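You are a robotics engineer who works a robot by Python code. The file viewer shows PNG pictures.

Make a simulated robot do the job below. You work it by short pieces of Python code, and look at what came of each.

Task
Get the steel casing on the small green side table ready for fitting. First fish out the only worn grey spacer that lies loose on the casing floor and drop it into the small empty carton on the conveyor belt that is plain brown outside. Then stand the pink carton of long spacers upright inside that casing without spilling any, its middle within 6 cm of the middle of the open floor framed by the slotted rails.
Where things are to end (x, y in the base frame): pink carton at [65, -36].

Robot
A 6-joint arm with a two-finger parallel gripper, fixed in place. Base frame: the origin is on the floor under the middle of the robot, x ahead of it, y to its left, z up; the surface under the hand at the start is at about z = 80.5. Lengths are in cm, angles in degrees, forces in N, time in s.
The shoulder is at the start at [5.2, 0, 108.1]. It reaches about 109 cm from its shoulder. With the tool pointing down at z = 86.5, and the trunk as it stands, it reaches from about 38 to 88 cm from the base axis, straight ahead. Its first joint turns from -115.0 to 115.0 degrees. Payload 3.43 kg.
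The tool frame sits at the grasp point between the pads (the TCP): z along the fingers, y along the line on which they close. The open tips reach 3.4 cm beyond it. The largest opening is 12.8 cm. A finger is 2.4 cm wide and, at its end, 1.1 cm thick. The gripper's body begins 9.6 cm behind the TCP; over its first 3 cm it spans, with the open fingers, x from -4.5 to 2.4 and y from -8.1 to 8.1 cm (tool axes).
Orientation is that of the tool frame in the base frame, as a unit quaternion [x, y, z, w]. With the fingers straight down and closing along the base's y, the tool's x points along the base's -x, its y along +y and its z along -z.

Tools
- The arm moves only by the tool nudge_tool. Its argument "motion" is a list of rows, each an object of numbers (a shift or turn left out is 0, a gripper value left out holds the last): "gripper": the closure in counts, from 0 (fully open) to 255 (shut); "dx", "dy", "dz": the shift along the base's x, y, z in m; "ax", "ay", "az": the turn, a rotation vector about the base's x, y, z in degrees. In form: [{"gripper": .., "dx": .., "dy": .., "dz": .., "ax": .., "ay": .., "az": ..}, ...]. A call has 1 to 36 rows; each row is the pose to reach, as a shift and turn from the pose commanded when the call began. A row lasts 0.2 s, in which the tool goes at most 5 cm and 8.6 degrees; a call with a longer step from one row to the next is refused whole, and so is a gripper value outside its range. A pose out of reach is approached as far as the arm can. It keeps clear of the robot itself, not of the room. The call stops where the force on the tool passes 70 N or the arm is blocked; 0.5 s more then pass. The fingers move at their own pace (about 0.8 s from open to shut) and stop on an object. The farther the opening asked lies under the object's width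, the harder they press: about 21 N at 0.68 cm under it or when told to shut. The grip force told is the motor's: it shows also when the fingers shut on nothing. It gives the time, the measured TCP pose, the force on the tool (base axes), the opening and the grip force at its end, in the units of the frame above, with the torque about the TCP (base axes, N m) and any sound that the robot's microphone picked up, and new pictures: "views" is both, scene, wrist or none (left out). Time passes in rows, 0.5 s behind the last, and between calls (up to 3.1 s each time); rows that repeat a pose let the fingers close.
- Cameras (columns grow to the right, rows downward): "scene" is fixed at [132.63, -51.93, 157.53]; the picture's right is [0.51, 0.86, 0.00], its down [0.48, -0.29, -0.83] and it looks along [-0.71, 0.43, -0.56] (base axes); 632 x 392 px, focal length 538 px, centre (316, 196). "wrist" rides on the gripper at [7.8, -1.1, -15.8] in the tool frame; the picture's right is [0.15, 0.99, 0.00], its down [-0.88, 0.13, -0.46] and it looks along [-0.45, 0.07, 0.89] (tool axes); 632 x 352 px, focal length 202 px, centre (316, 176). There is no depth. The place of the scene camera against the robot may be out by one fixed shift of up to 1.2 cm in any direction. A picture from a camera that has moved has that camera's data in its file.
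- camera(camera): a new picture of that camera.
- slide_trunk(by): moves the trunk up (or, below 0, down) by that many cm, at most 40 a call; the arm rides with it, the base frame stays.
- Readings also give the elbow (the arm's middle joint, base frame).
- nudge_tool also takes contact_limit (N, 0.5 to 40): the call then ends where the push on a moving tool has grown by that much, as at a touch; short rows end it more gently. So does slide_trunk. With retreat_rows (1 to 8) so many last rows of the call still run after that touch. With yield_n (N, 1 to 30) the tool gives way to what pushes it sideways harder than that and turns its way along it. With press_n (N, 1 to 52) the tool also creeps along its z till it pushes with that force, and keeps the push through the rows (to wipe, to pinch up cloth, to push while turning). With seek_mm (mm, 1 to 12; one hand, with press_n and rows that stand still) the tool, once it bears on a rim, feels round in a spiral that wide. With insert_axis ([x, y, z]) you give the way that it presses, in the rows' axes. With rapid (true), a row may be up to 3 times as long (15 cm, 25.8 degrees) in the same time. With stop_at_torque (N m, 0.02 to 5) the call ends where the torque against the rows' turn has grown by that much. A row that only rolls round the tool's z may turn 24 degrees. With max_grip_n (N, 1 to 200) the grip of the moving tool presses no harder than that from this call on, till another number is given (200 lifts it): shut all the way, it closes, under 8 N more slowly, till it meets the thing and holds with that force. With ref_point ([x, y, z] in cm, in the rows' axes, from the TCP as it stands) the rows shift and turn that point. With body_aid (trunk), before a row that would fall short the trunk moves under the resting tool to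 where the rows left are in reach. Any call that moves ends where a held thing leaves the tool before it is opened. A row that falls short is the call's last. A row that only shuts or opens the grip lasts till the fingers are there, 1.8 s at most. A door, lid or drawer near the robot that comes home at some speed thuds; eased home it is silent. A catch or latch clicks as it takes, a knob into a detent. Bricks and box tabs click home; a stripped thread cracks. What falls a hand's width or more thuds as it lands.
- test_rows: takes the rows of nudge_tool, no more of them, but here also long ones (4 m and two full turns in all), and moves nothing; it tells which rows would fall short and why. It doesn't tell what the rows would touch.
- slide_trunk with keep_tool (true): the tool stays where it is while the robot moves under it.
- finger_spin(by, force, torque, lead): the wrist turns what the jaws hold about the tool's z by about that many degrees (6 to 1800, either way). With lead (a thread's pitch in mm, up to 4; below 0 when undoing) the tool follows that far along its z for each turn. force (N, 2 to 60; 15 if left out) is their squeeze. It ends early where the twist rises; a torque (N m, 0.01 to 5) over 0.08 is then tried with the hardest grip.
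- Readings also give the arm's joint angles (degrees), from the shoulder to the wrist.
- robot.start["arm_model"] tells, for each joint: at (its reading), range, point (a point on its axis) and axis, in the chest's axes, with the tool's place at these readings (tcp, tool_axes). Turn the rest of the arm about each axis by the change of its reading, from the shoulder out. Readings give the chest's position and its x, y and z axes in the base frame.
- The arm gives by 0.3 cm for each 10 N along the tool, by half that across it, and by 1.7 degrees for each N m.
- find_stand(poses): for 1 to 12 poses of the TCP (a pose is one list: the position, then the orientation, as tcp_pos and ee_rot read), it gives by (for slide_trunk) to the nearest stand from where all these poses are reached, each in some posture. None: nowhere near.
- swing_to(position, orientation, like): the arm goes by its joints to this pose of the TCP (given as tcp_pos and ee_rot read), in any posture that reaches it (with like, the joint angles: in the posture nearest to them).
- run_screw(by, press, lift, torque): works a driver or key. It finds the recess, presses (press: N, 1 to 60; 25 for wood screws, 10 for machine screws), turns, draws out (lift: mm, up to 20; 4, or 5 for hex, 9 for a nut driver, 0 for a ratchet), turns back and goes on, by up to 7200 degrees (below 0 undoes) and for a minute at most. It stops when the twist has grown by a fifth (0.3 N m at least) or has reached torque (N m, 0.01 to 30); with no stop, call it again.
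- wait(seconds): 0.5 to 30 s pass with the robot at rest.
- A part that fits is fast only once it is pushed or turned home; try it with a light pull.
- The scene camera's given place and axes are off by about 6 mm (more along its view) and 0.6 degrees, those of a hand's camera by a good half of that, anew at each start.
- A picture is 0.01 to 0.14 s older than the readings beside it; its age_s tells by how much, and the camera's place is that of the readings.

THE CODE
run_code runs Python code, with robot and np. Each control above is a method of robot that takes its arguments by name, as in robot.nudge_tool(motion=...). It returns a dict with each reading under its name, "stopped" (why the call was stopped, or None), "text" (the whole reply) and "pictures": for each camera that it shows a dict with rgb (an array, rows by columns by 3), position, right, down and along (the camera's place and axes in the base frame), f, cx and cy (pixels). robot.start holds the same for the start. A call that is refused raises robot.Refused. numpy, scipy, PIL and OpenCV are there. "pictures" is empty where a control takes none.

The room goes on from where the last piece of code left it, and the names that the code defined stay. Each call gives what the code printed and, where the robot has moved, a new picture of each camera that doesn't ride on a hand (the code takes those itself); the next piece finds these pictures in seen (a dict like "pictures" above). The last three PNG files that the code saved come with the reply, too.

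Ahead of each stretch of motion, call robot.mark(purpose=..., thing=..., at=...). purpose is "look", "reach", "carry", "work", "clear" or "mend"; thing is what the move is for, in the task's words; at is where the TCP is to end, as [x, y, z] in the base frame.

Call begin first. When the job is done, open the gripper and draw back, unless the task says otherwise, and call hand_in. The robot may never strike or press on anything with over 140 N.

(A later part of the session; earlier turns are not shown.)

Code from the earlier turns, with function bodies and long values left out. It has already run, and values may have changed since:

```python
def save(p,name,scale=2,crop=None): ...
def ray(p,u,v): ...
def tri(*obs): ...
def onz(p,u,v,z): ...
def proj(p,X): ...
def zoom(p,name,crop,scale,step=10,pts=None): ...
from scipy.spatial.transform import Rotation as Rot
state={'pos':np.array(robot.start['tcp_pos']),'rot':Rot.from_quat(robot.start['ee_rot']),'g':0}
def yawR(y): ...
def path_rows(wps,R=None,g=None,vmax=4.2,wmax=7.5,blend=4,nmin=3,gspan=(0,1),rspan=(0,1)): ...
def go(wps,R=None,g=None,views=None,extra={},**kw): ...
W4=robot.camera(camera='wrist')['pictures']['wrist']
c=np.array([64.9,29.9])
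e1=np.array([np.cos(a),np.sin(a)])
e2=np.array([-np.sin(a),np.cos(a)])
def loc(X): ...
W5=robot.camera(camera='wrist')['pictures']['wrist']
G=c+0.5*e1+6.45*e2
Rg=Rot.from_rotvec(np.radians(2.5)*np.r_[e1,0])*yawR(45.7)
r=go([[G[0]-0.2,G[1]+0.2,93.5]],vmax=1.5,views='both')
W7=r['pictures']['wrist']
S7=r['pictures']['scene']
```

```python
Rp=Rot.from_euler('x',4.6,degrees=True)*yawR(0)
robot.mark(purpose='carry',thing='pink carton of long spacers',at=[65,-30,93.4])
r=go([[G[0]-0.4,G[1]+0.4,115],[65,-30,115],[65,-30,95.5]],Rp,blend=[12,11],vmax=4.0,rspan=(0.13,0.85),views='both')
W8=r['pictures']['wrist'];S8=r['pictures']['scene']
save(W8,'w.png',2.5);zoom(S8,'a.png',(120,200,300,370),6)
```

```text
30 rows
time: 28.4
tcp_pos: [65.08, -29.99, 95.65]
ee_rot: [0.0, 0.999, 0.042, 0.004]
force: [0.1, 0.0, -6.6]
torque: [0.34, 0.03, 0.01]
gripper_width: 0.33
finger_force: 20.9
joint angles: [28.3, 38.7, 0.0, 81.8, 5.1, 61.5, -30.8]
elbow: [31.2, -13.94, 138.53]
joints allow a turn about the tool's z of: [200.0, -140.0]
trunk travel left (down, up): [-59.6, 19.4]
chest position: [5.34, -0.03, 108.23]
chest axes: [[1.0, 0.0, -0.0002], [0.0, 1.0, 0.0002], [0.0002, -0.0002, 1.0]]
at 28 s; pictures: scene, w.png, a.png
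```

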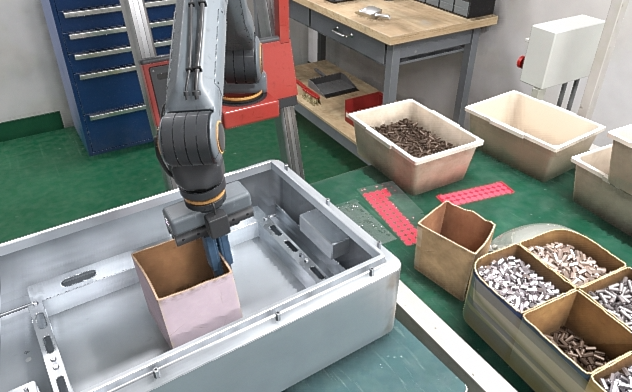

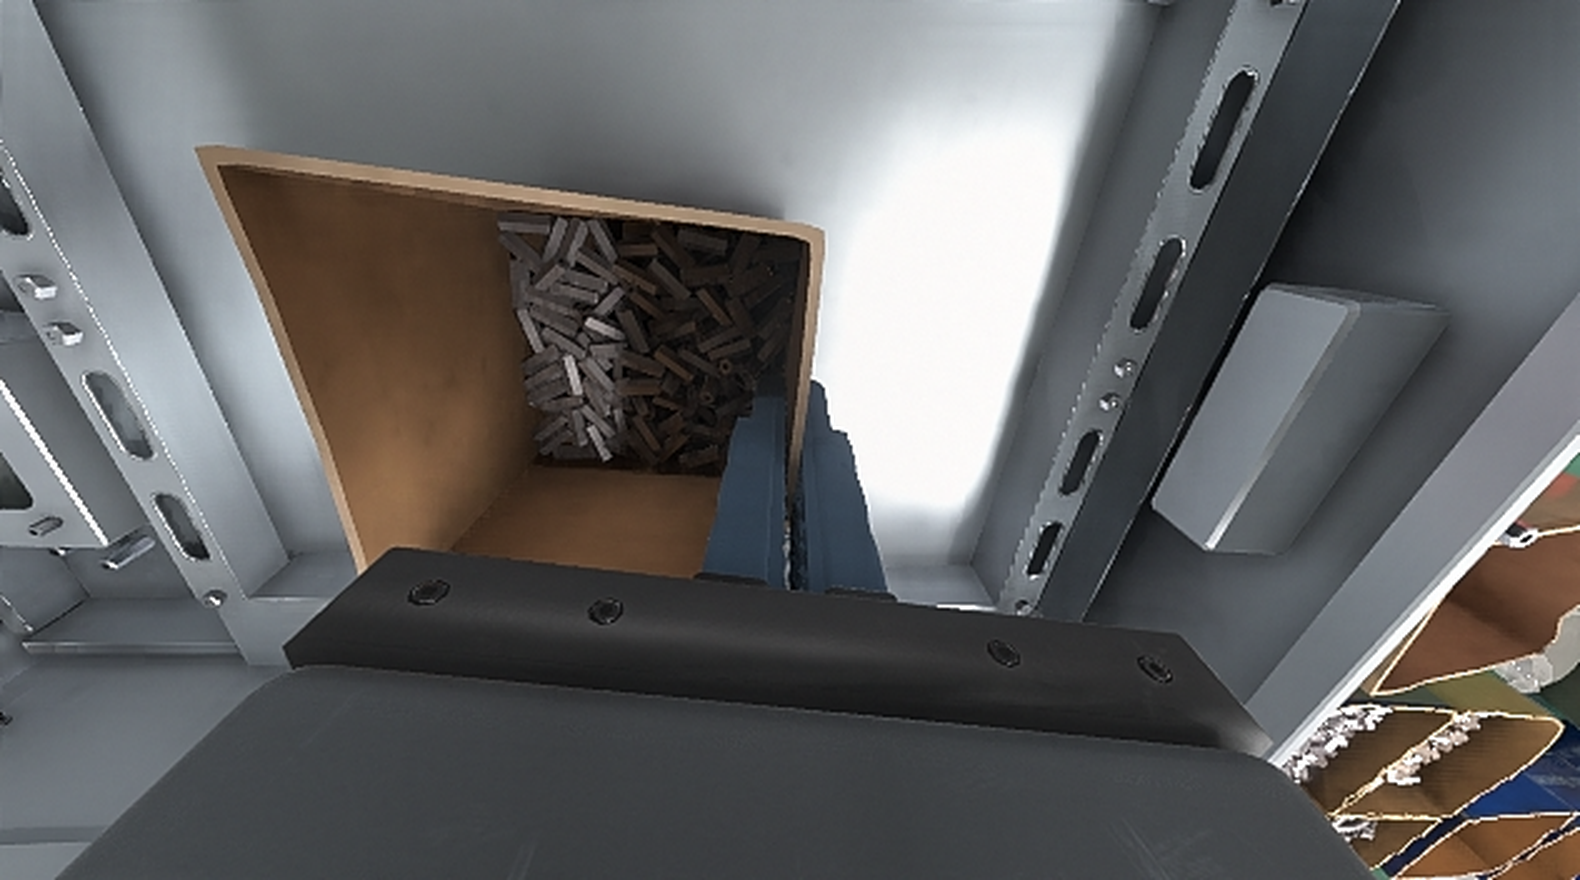

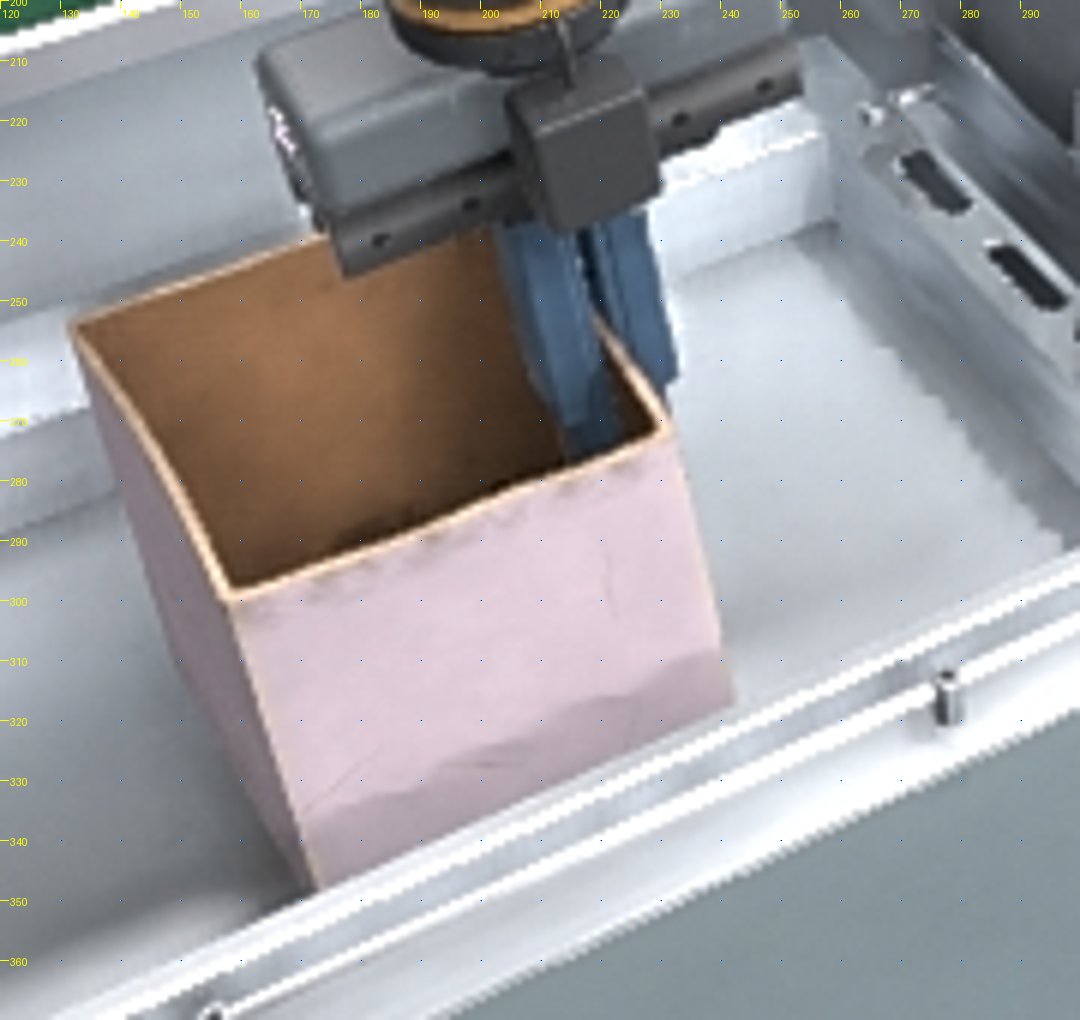

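```python
robot.mark(purpose='carry',thing='pink carton of long spacers',at=[65,-30,93.2])
r=go([[65,-30,92.9]],vmax=0.35,views='both',extra=dict(contact_limit=5))
W9=r['pictures']['wrist'];S9=r['pictures']['scene']
zoom(S9,'a.png',(120,200,300,370),5)
```

```text
10 rows
time: 30.9
tcp_pos: [64.96, -30.04, 93.49]
ee_rot: [0.001, 0.999, 0.039, -0.001]
force: [-0.3, -0.3, -5.0]
torque: [0.32, -0.05, -0.03]
gripper_width: 0.33
finger_force: 21.1
joint angles: [28.1, 40.2, 0.0, 82.4, 4.6, 59.6, -30.5]
elbow: [31.94, -14.03, 137.74]
joints allow a turn about the tool's z of: [200.0, -140.0]
trunk travel left (down, up): [-59.6, 19.4]
chest position: [5.34, -0.03, 108.23]
chest axes: [[1.0, 0.0, -0.0002], [0.0, 1.0, 0.0002], [0.0002, -0.0002, 1.0]]
stopped in row 10: the force on the tool changed by as much as was asked; the commanded pose now lies on the row's line, as far along as the tool got
at 31 s; pictures: scene, a.png
```

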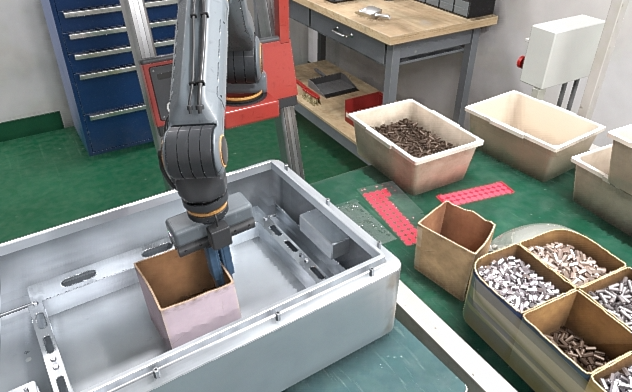

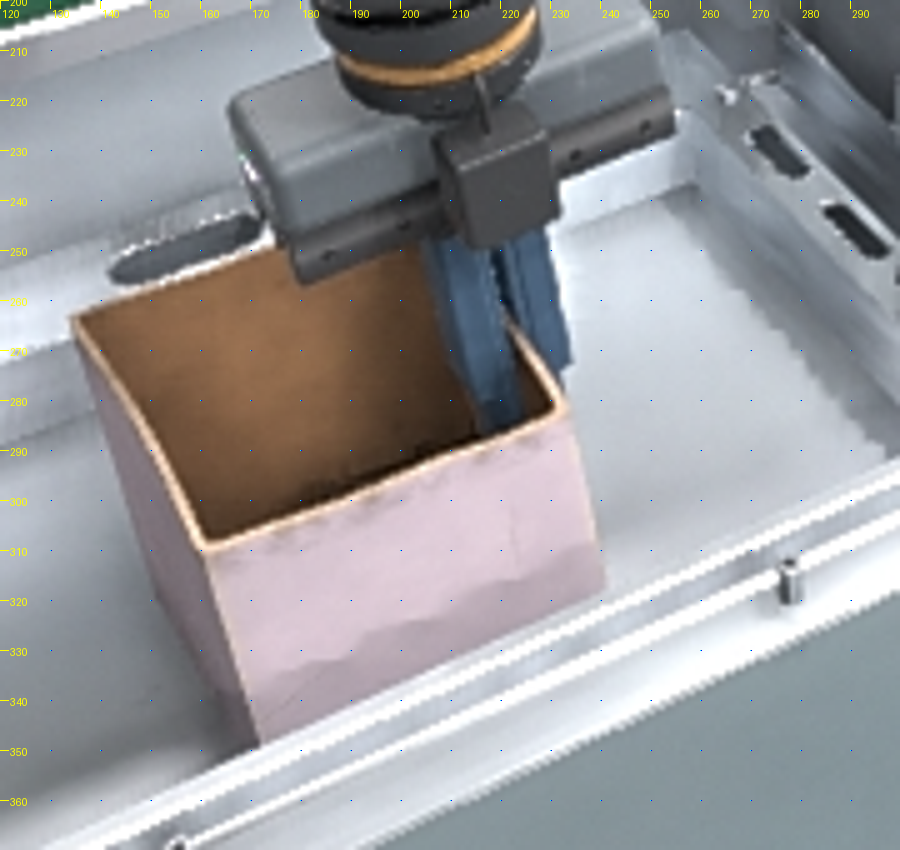

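```python
robot.mark(purpose='clear',thing='pink carton of long spacers',at=[65,-31.3,114])
r=robot.nudge_tool(motion=[dict(dz=-0.0015,gripper=255),dict(dz=-0.0015,gripper=225),dict(dz=-0.0015,gripper=190)]);state['g']=190;state['pos']=state['pos']+[0,0,-0.15]
print(r['text'])
if not r['stopped'] and r['gripper_width']>2.8:
    r=go([[65,-31.3,114]],yawR(0),rspan=(0.45,1),vmax=3.5,views='both')
W10=robot.camera(camera='wrist')['pictures']['wrist'];S10=robot.camera(camera='scene')['pictures']['scene']
save(W10,'w.png',2.5);zoom(S10,'a.png',(120,210,300,370),6);save(S10,'s.png',2.5)
```

```text
time: 32.3
tcp_pos: [65.1, -30.02, 93.22]
ee_rot: [0.001, 0.999, 0.04, -0.001]
force: [-0.9, -0.3, -0.3]
mean force: [-0.1, -0.13, -0.38]
torque: [0.01, -0.01, -0.05]
gripper_width: 3.23
finger_force: 0.0
joint angles: [28.1, 40.4, 0.0, 82.3, 4.7, 59.6, -30.5]
elbow: [32.03, -14.7, 137.55]
joints allow a turn about the tool's z of: [200.0, -140.0]
trunk travel left (down, up): [-59.6, 19.4]
chest position: [5.32, -0.02, 108.23]
chest axes: [[1.0, 0.0, 0.0], [0.0, 1.0, 0.0001], [0.0, -0.0001, 1.0]]
8 rows
time: 34.4
tcp_pos: [65.29, -31.41, 114.07]
ee_rot: [0.001, 1.0, 0.0, 0.002]
force: [0.3, 0.0, 0.2]
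torque: [0.0, -0.01, -0.03]
gripper_width: 3.23
finger_force: 0.0
joint angles: [27.7, 31.6, 0.0, 67.7, 0.1, 80.5, -27.6]
elbow: [27.73, -11.77, 141.9]
joints allow a turn about the tool's z of: [200.0, -140.0]
trunk travel left (down, up): [-59.6, 19.4]
chest position: [5.33, -0.02, 108.23]
chest axes: [[1.0, 0.0, -0.0001], [0.0, 1.0, 0.0001], [0.0001, -0.0001, 1.0]]
at 34 s; pictures: scene, w.png, a.png, s.png
```

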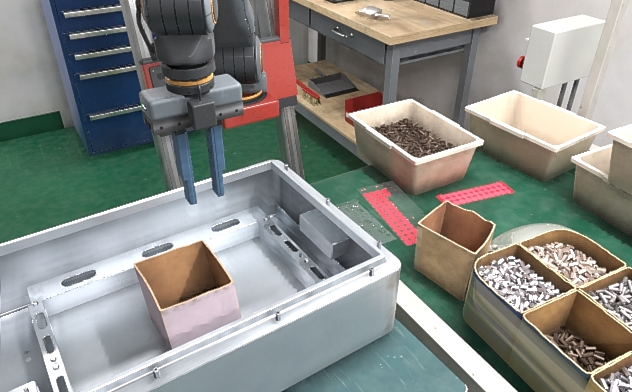

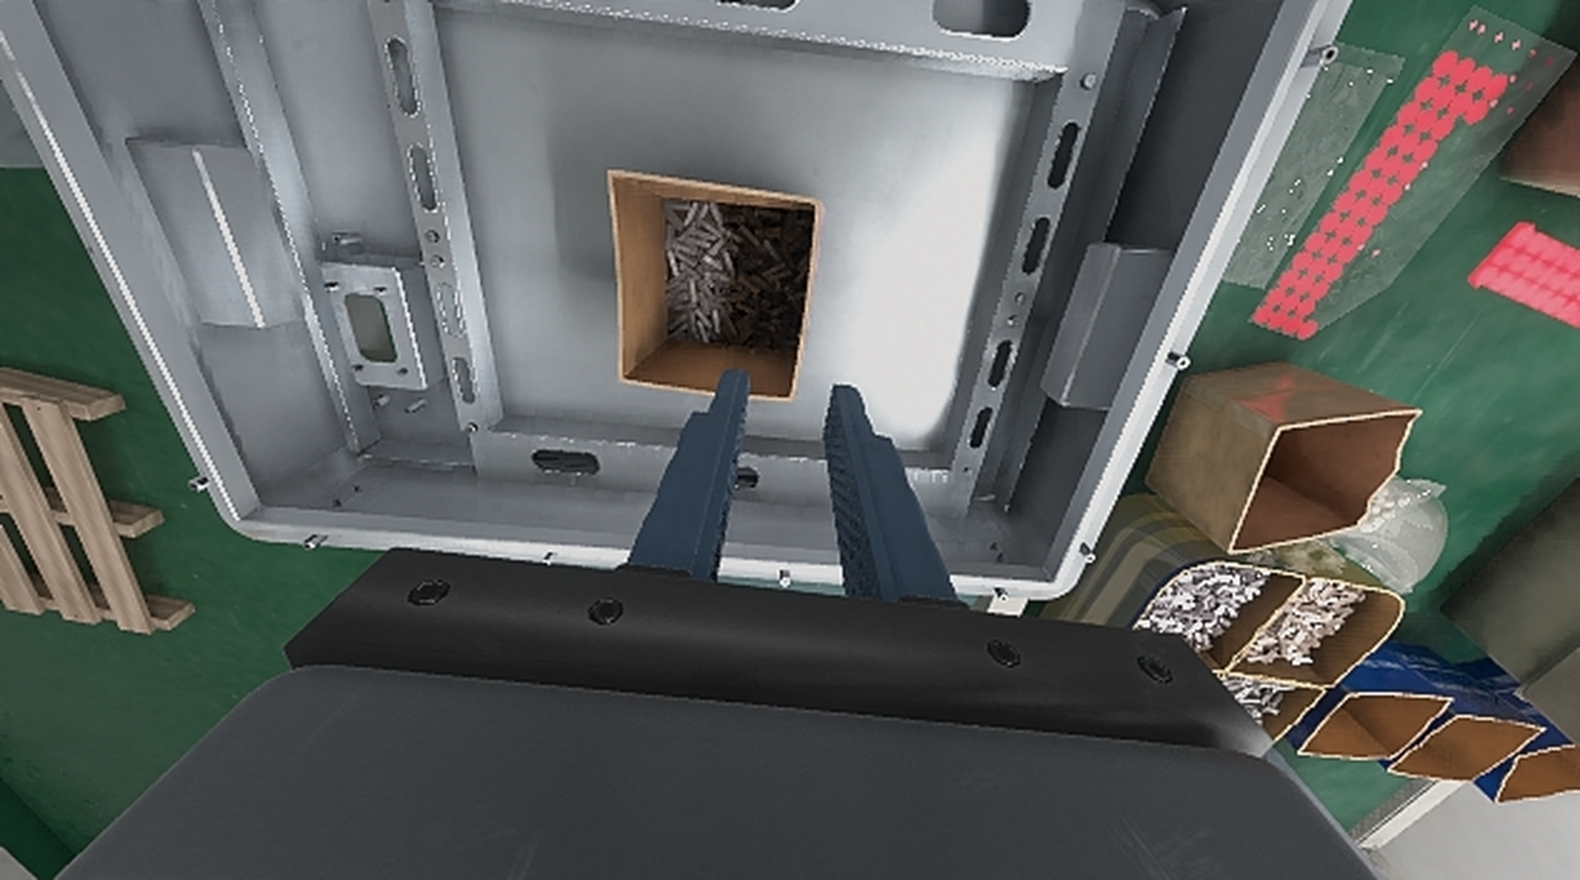

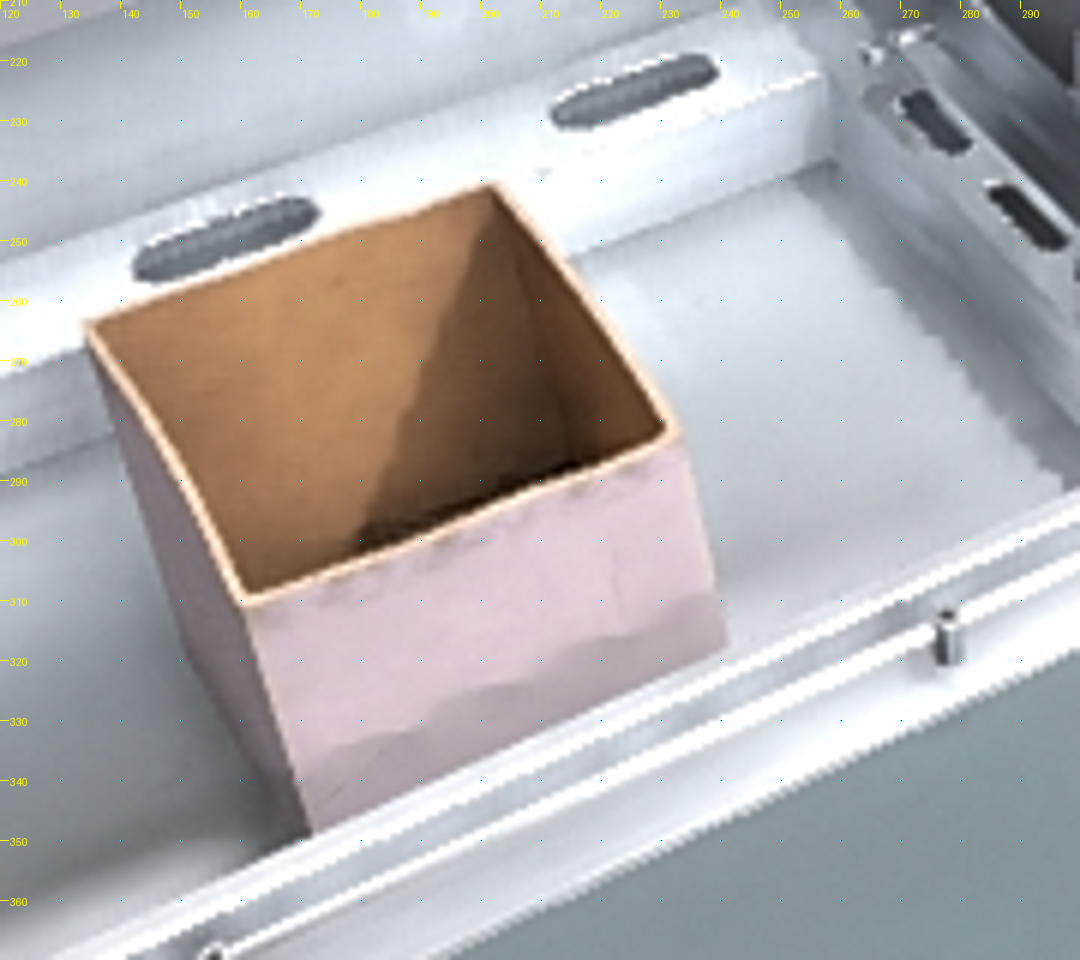

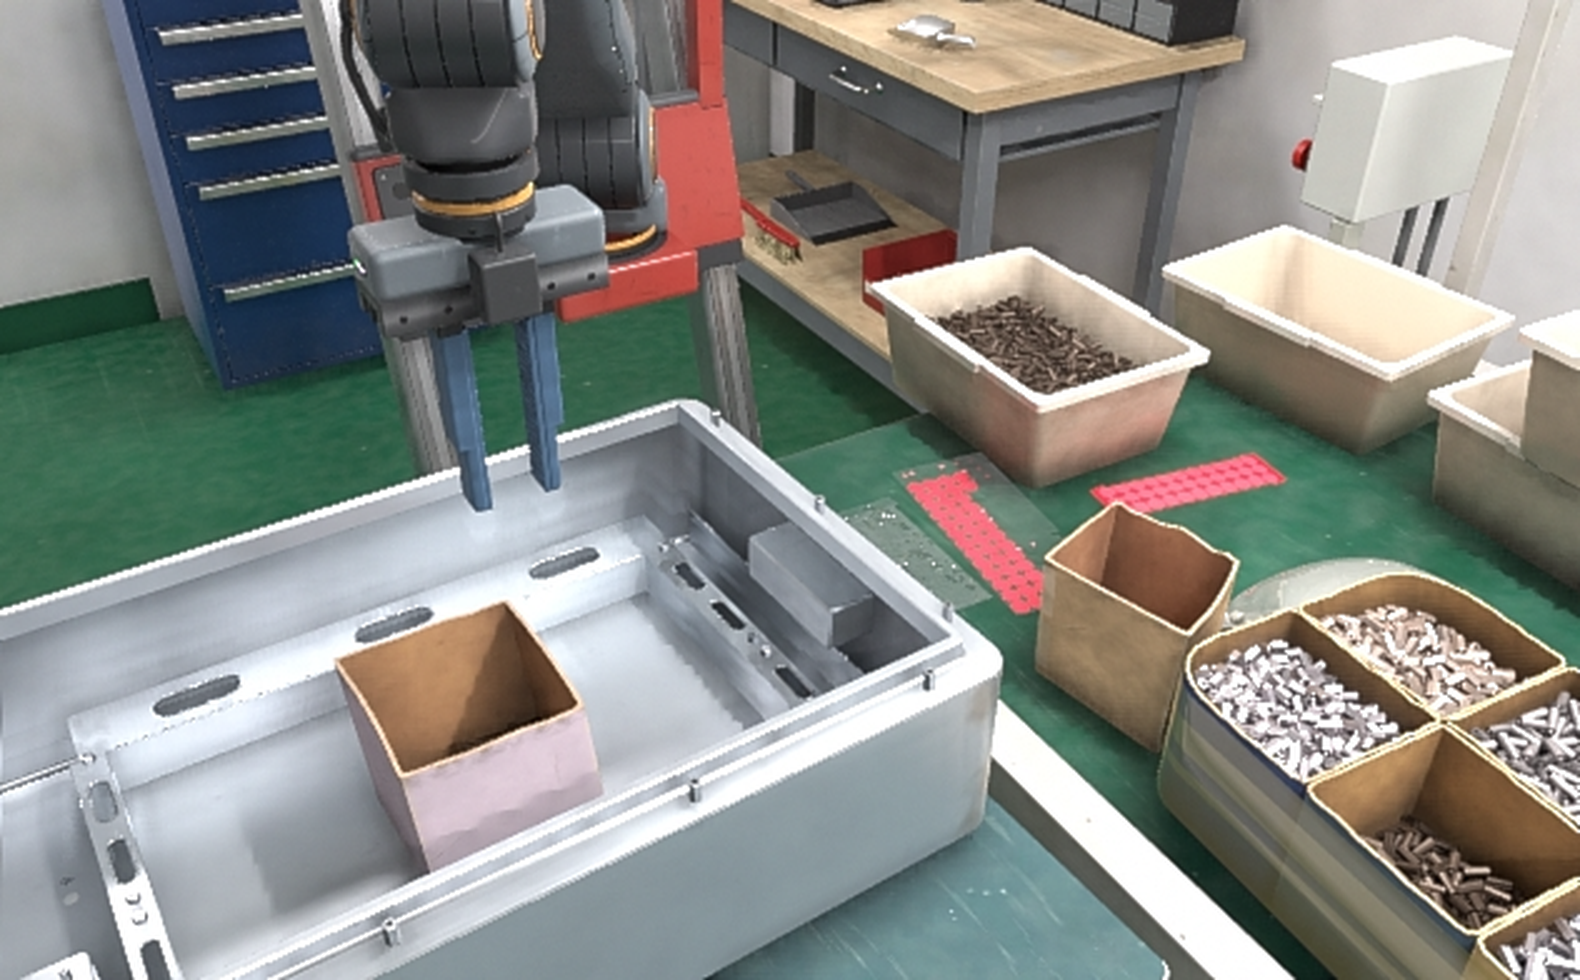

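```python
C=[tri((S10,135,264),(W10,244.5,69)),tri((S10,202,241),(W10,328.5,81.5)),tri((S10,232,282),(W10,317,159.5)),tri((S10,161,310),(W10,249,151.5))]
print(C,np.mean([x[0] for x in C],axis=0))
F=[onz(W10,*q,89.2) for q in [(174,1),(425,29),(380,187),(194,172)]];print(F,np.mean(F,axis=0))
robot.mark(purpose='clear',thing='pink carton of long spacers',at=[63,-30.5,119])
r=go([[63,-30.5,119]],g=0,vmax=2)
```

```text
[(array([ 58.51, -42.79,  97.39]), [0.01, 0.01]), (array([ 58.36, -30.84,  97.28]), [0.07, 0.07]), (array([ 70.73, -30.6 ,  97.24]), [0.03, 0.03]), (array([ 70.92, -42.28,  97.31]), [0.03, 0.03])] [ 64.63   -36.6275  97.305 ]
[array([ 50.92, -56.08,  89.2 ]), array([ 48.7 , -16.06,  89.2 ]), array([ 78.71, -14.71,  89.2 ]), array([ 81.04, -56.84,  89.2 ])] [ 64.8425 -35.9225  89.2   ]
3 rows
time: 35.8
tcp_pos: [63.19, -30.49, 118.92]
ee_rot: [0.001, 1.0, 0.0, 0.001]
force: [0.6, -0.1, 0.1]
torque: [0.0, 0.01, 0.04]
gripper_width: 12.78
finger_force: 0.0
joint angles: [27.9, 27.8, 0.0, 66.9, 0.1, 85.1, -27.8]
elbow: [25.68, -10.83, 143.41]
joints allow a turn about the tool's z of: [200.0, -140.0]
trunk travel left (down, up): [-59.6, 19.4]
chest position: [5.33, -0.02, 108.23]
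chest axes: [[1.0, 0.0, -0.0001], [0.0, 1.0, 0.0001], [0.0001, -0.0001, 1.0]]
at 36 s; pictures: scene
```

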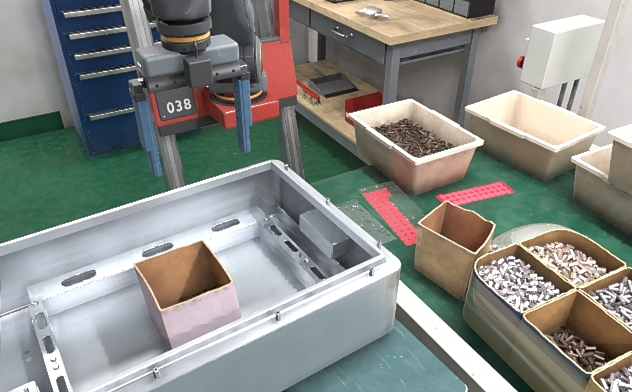

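Request:
hand_in()

```text
Handed in.
```

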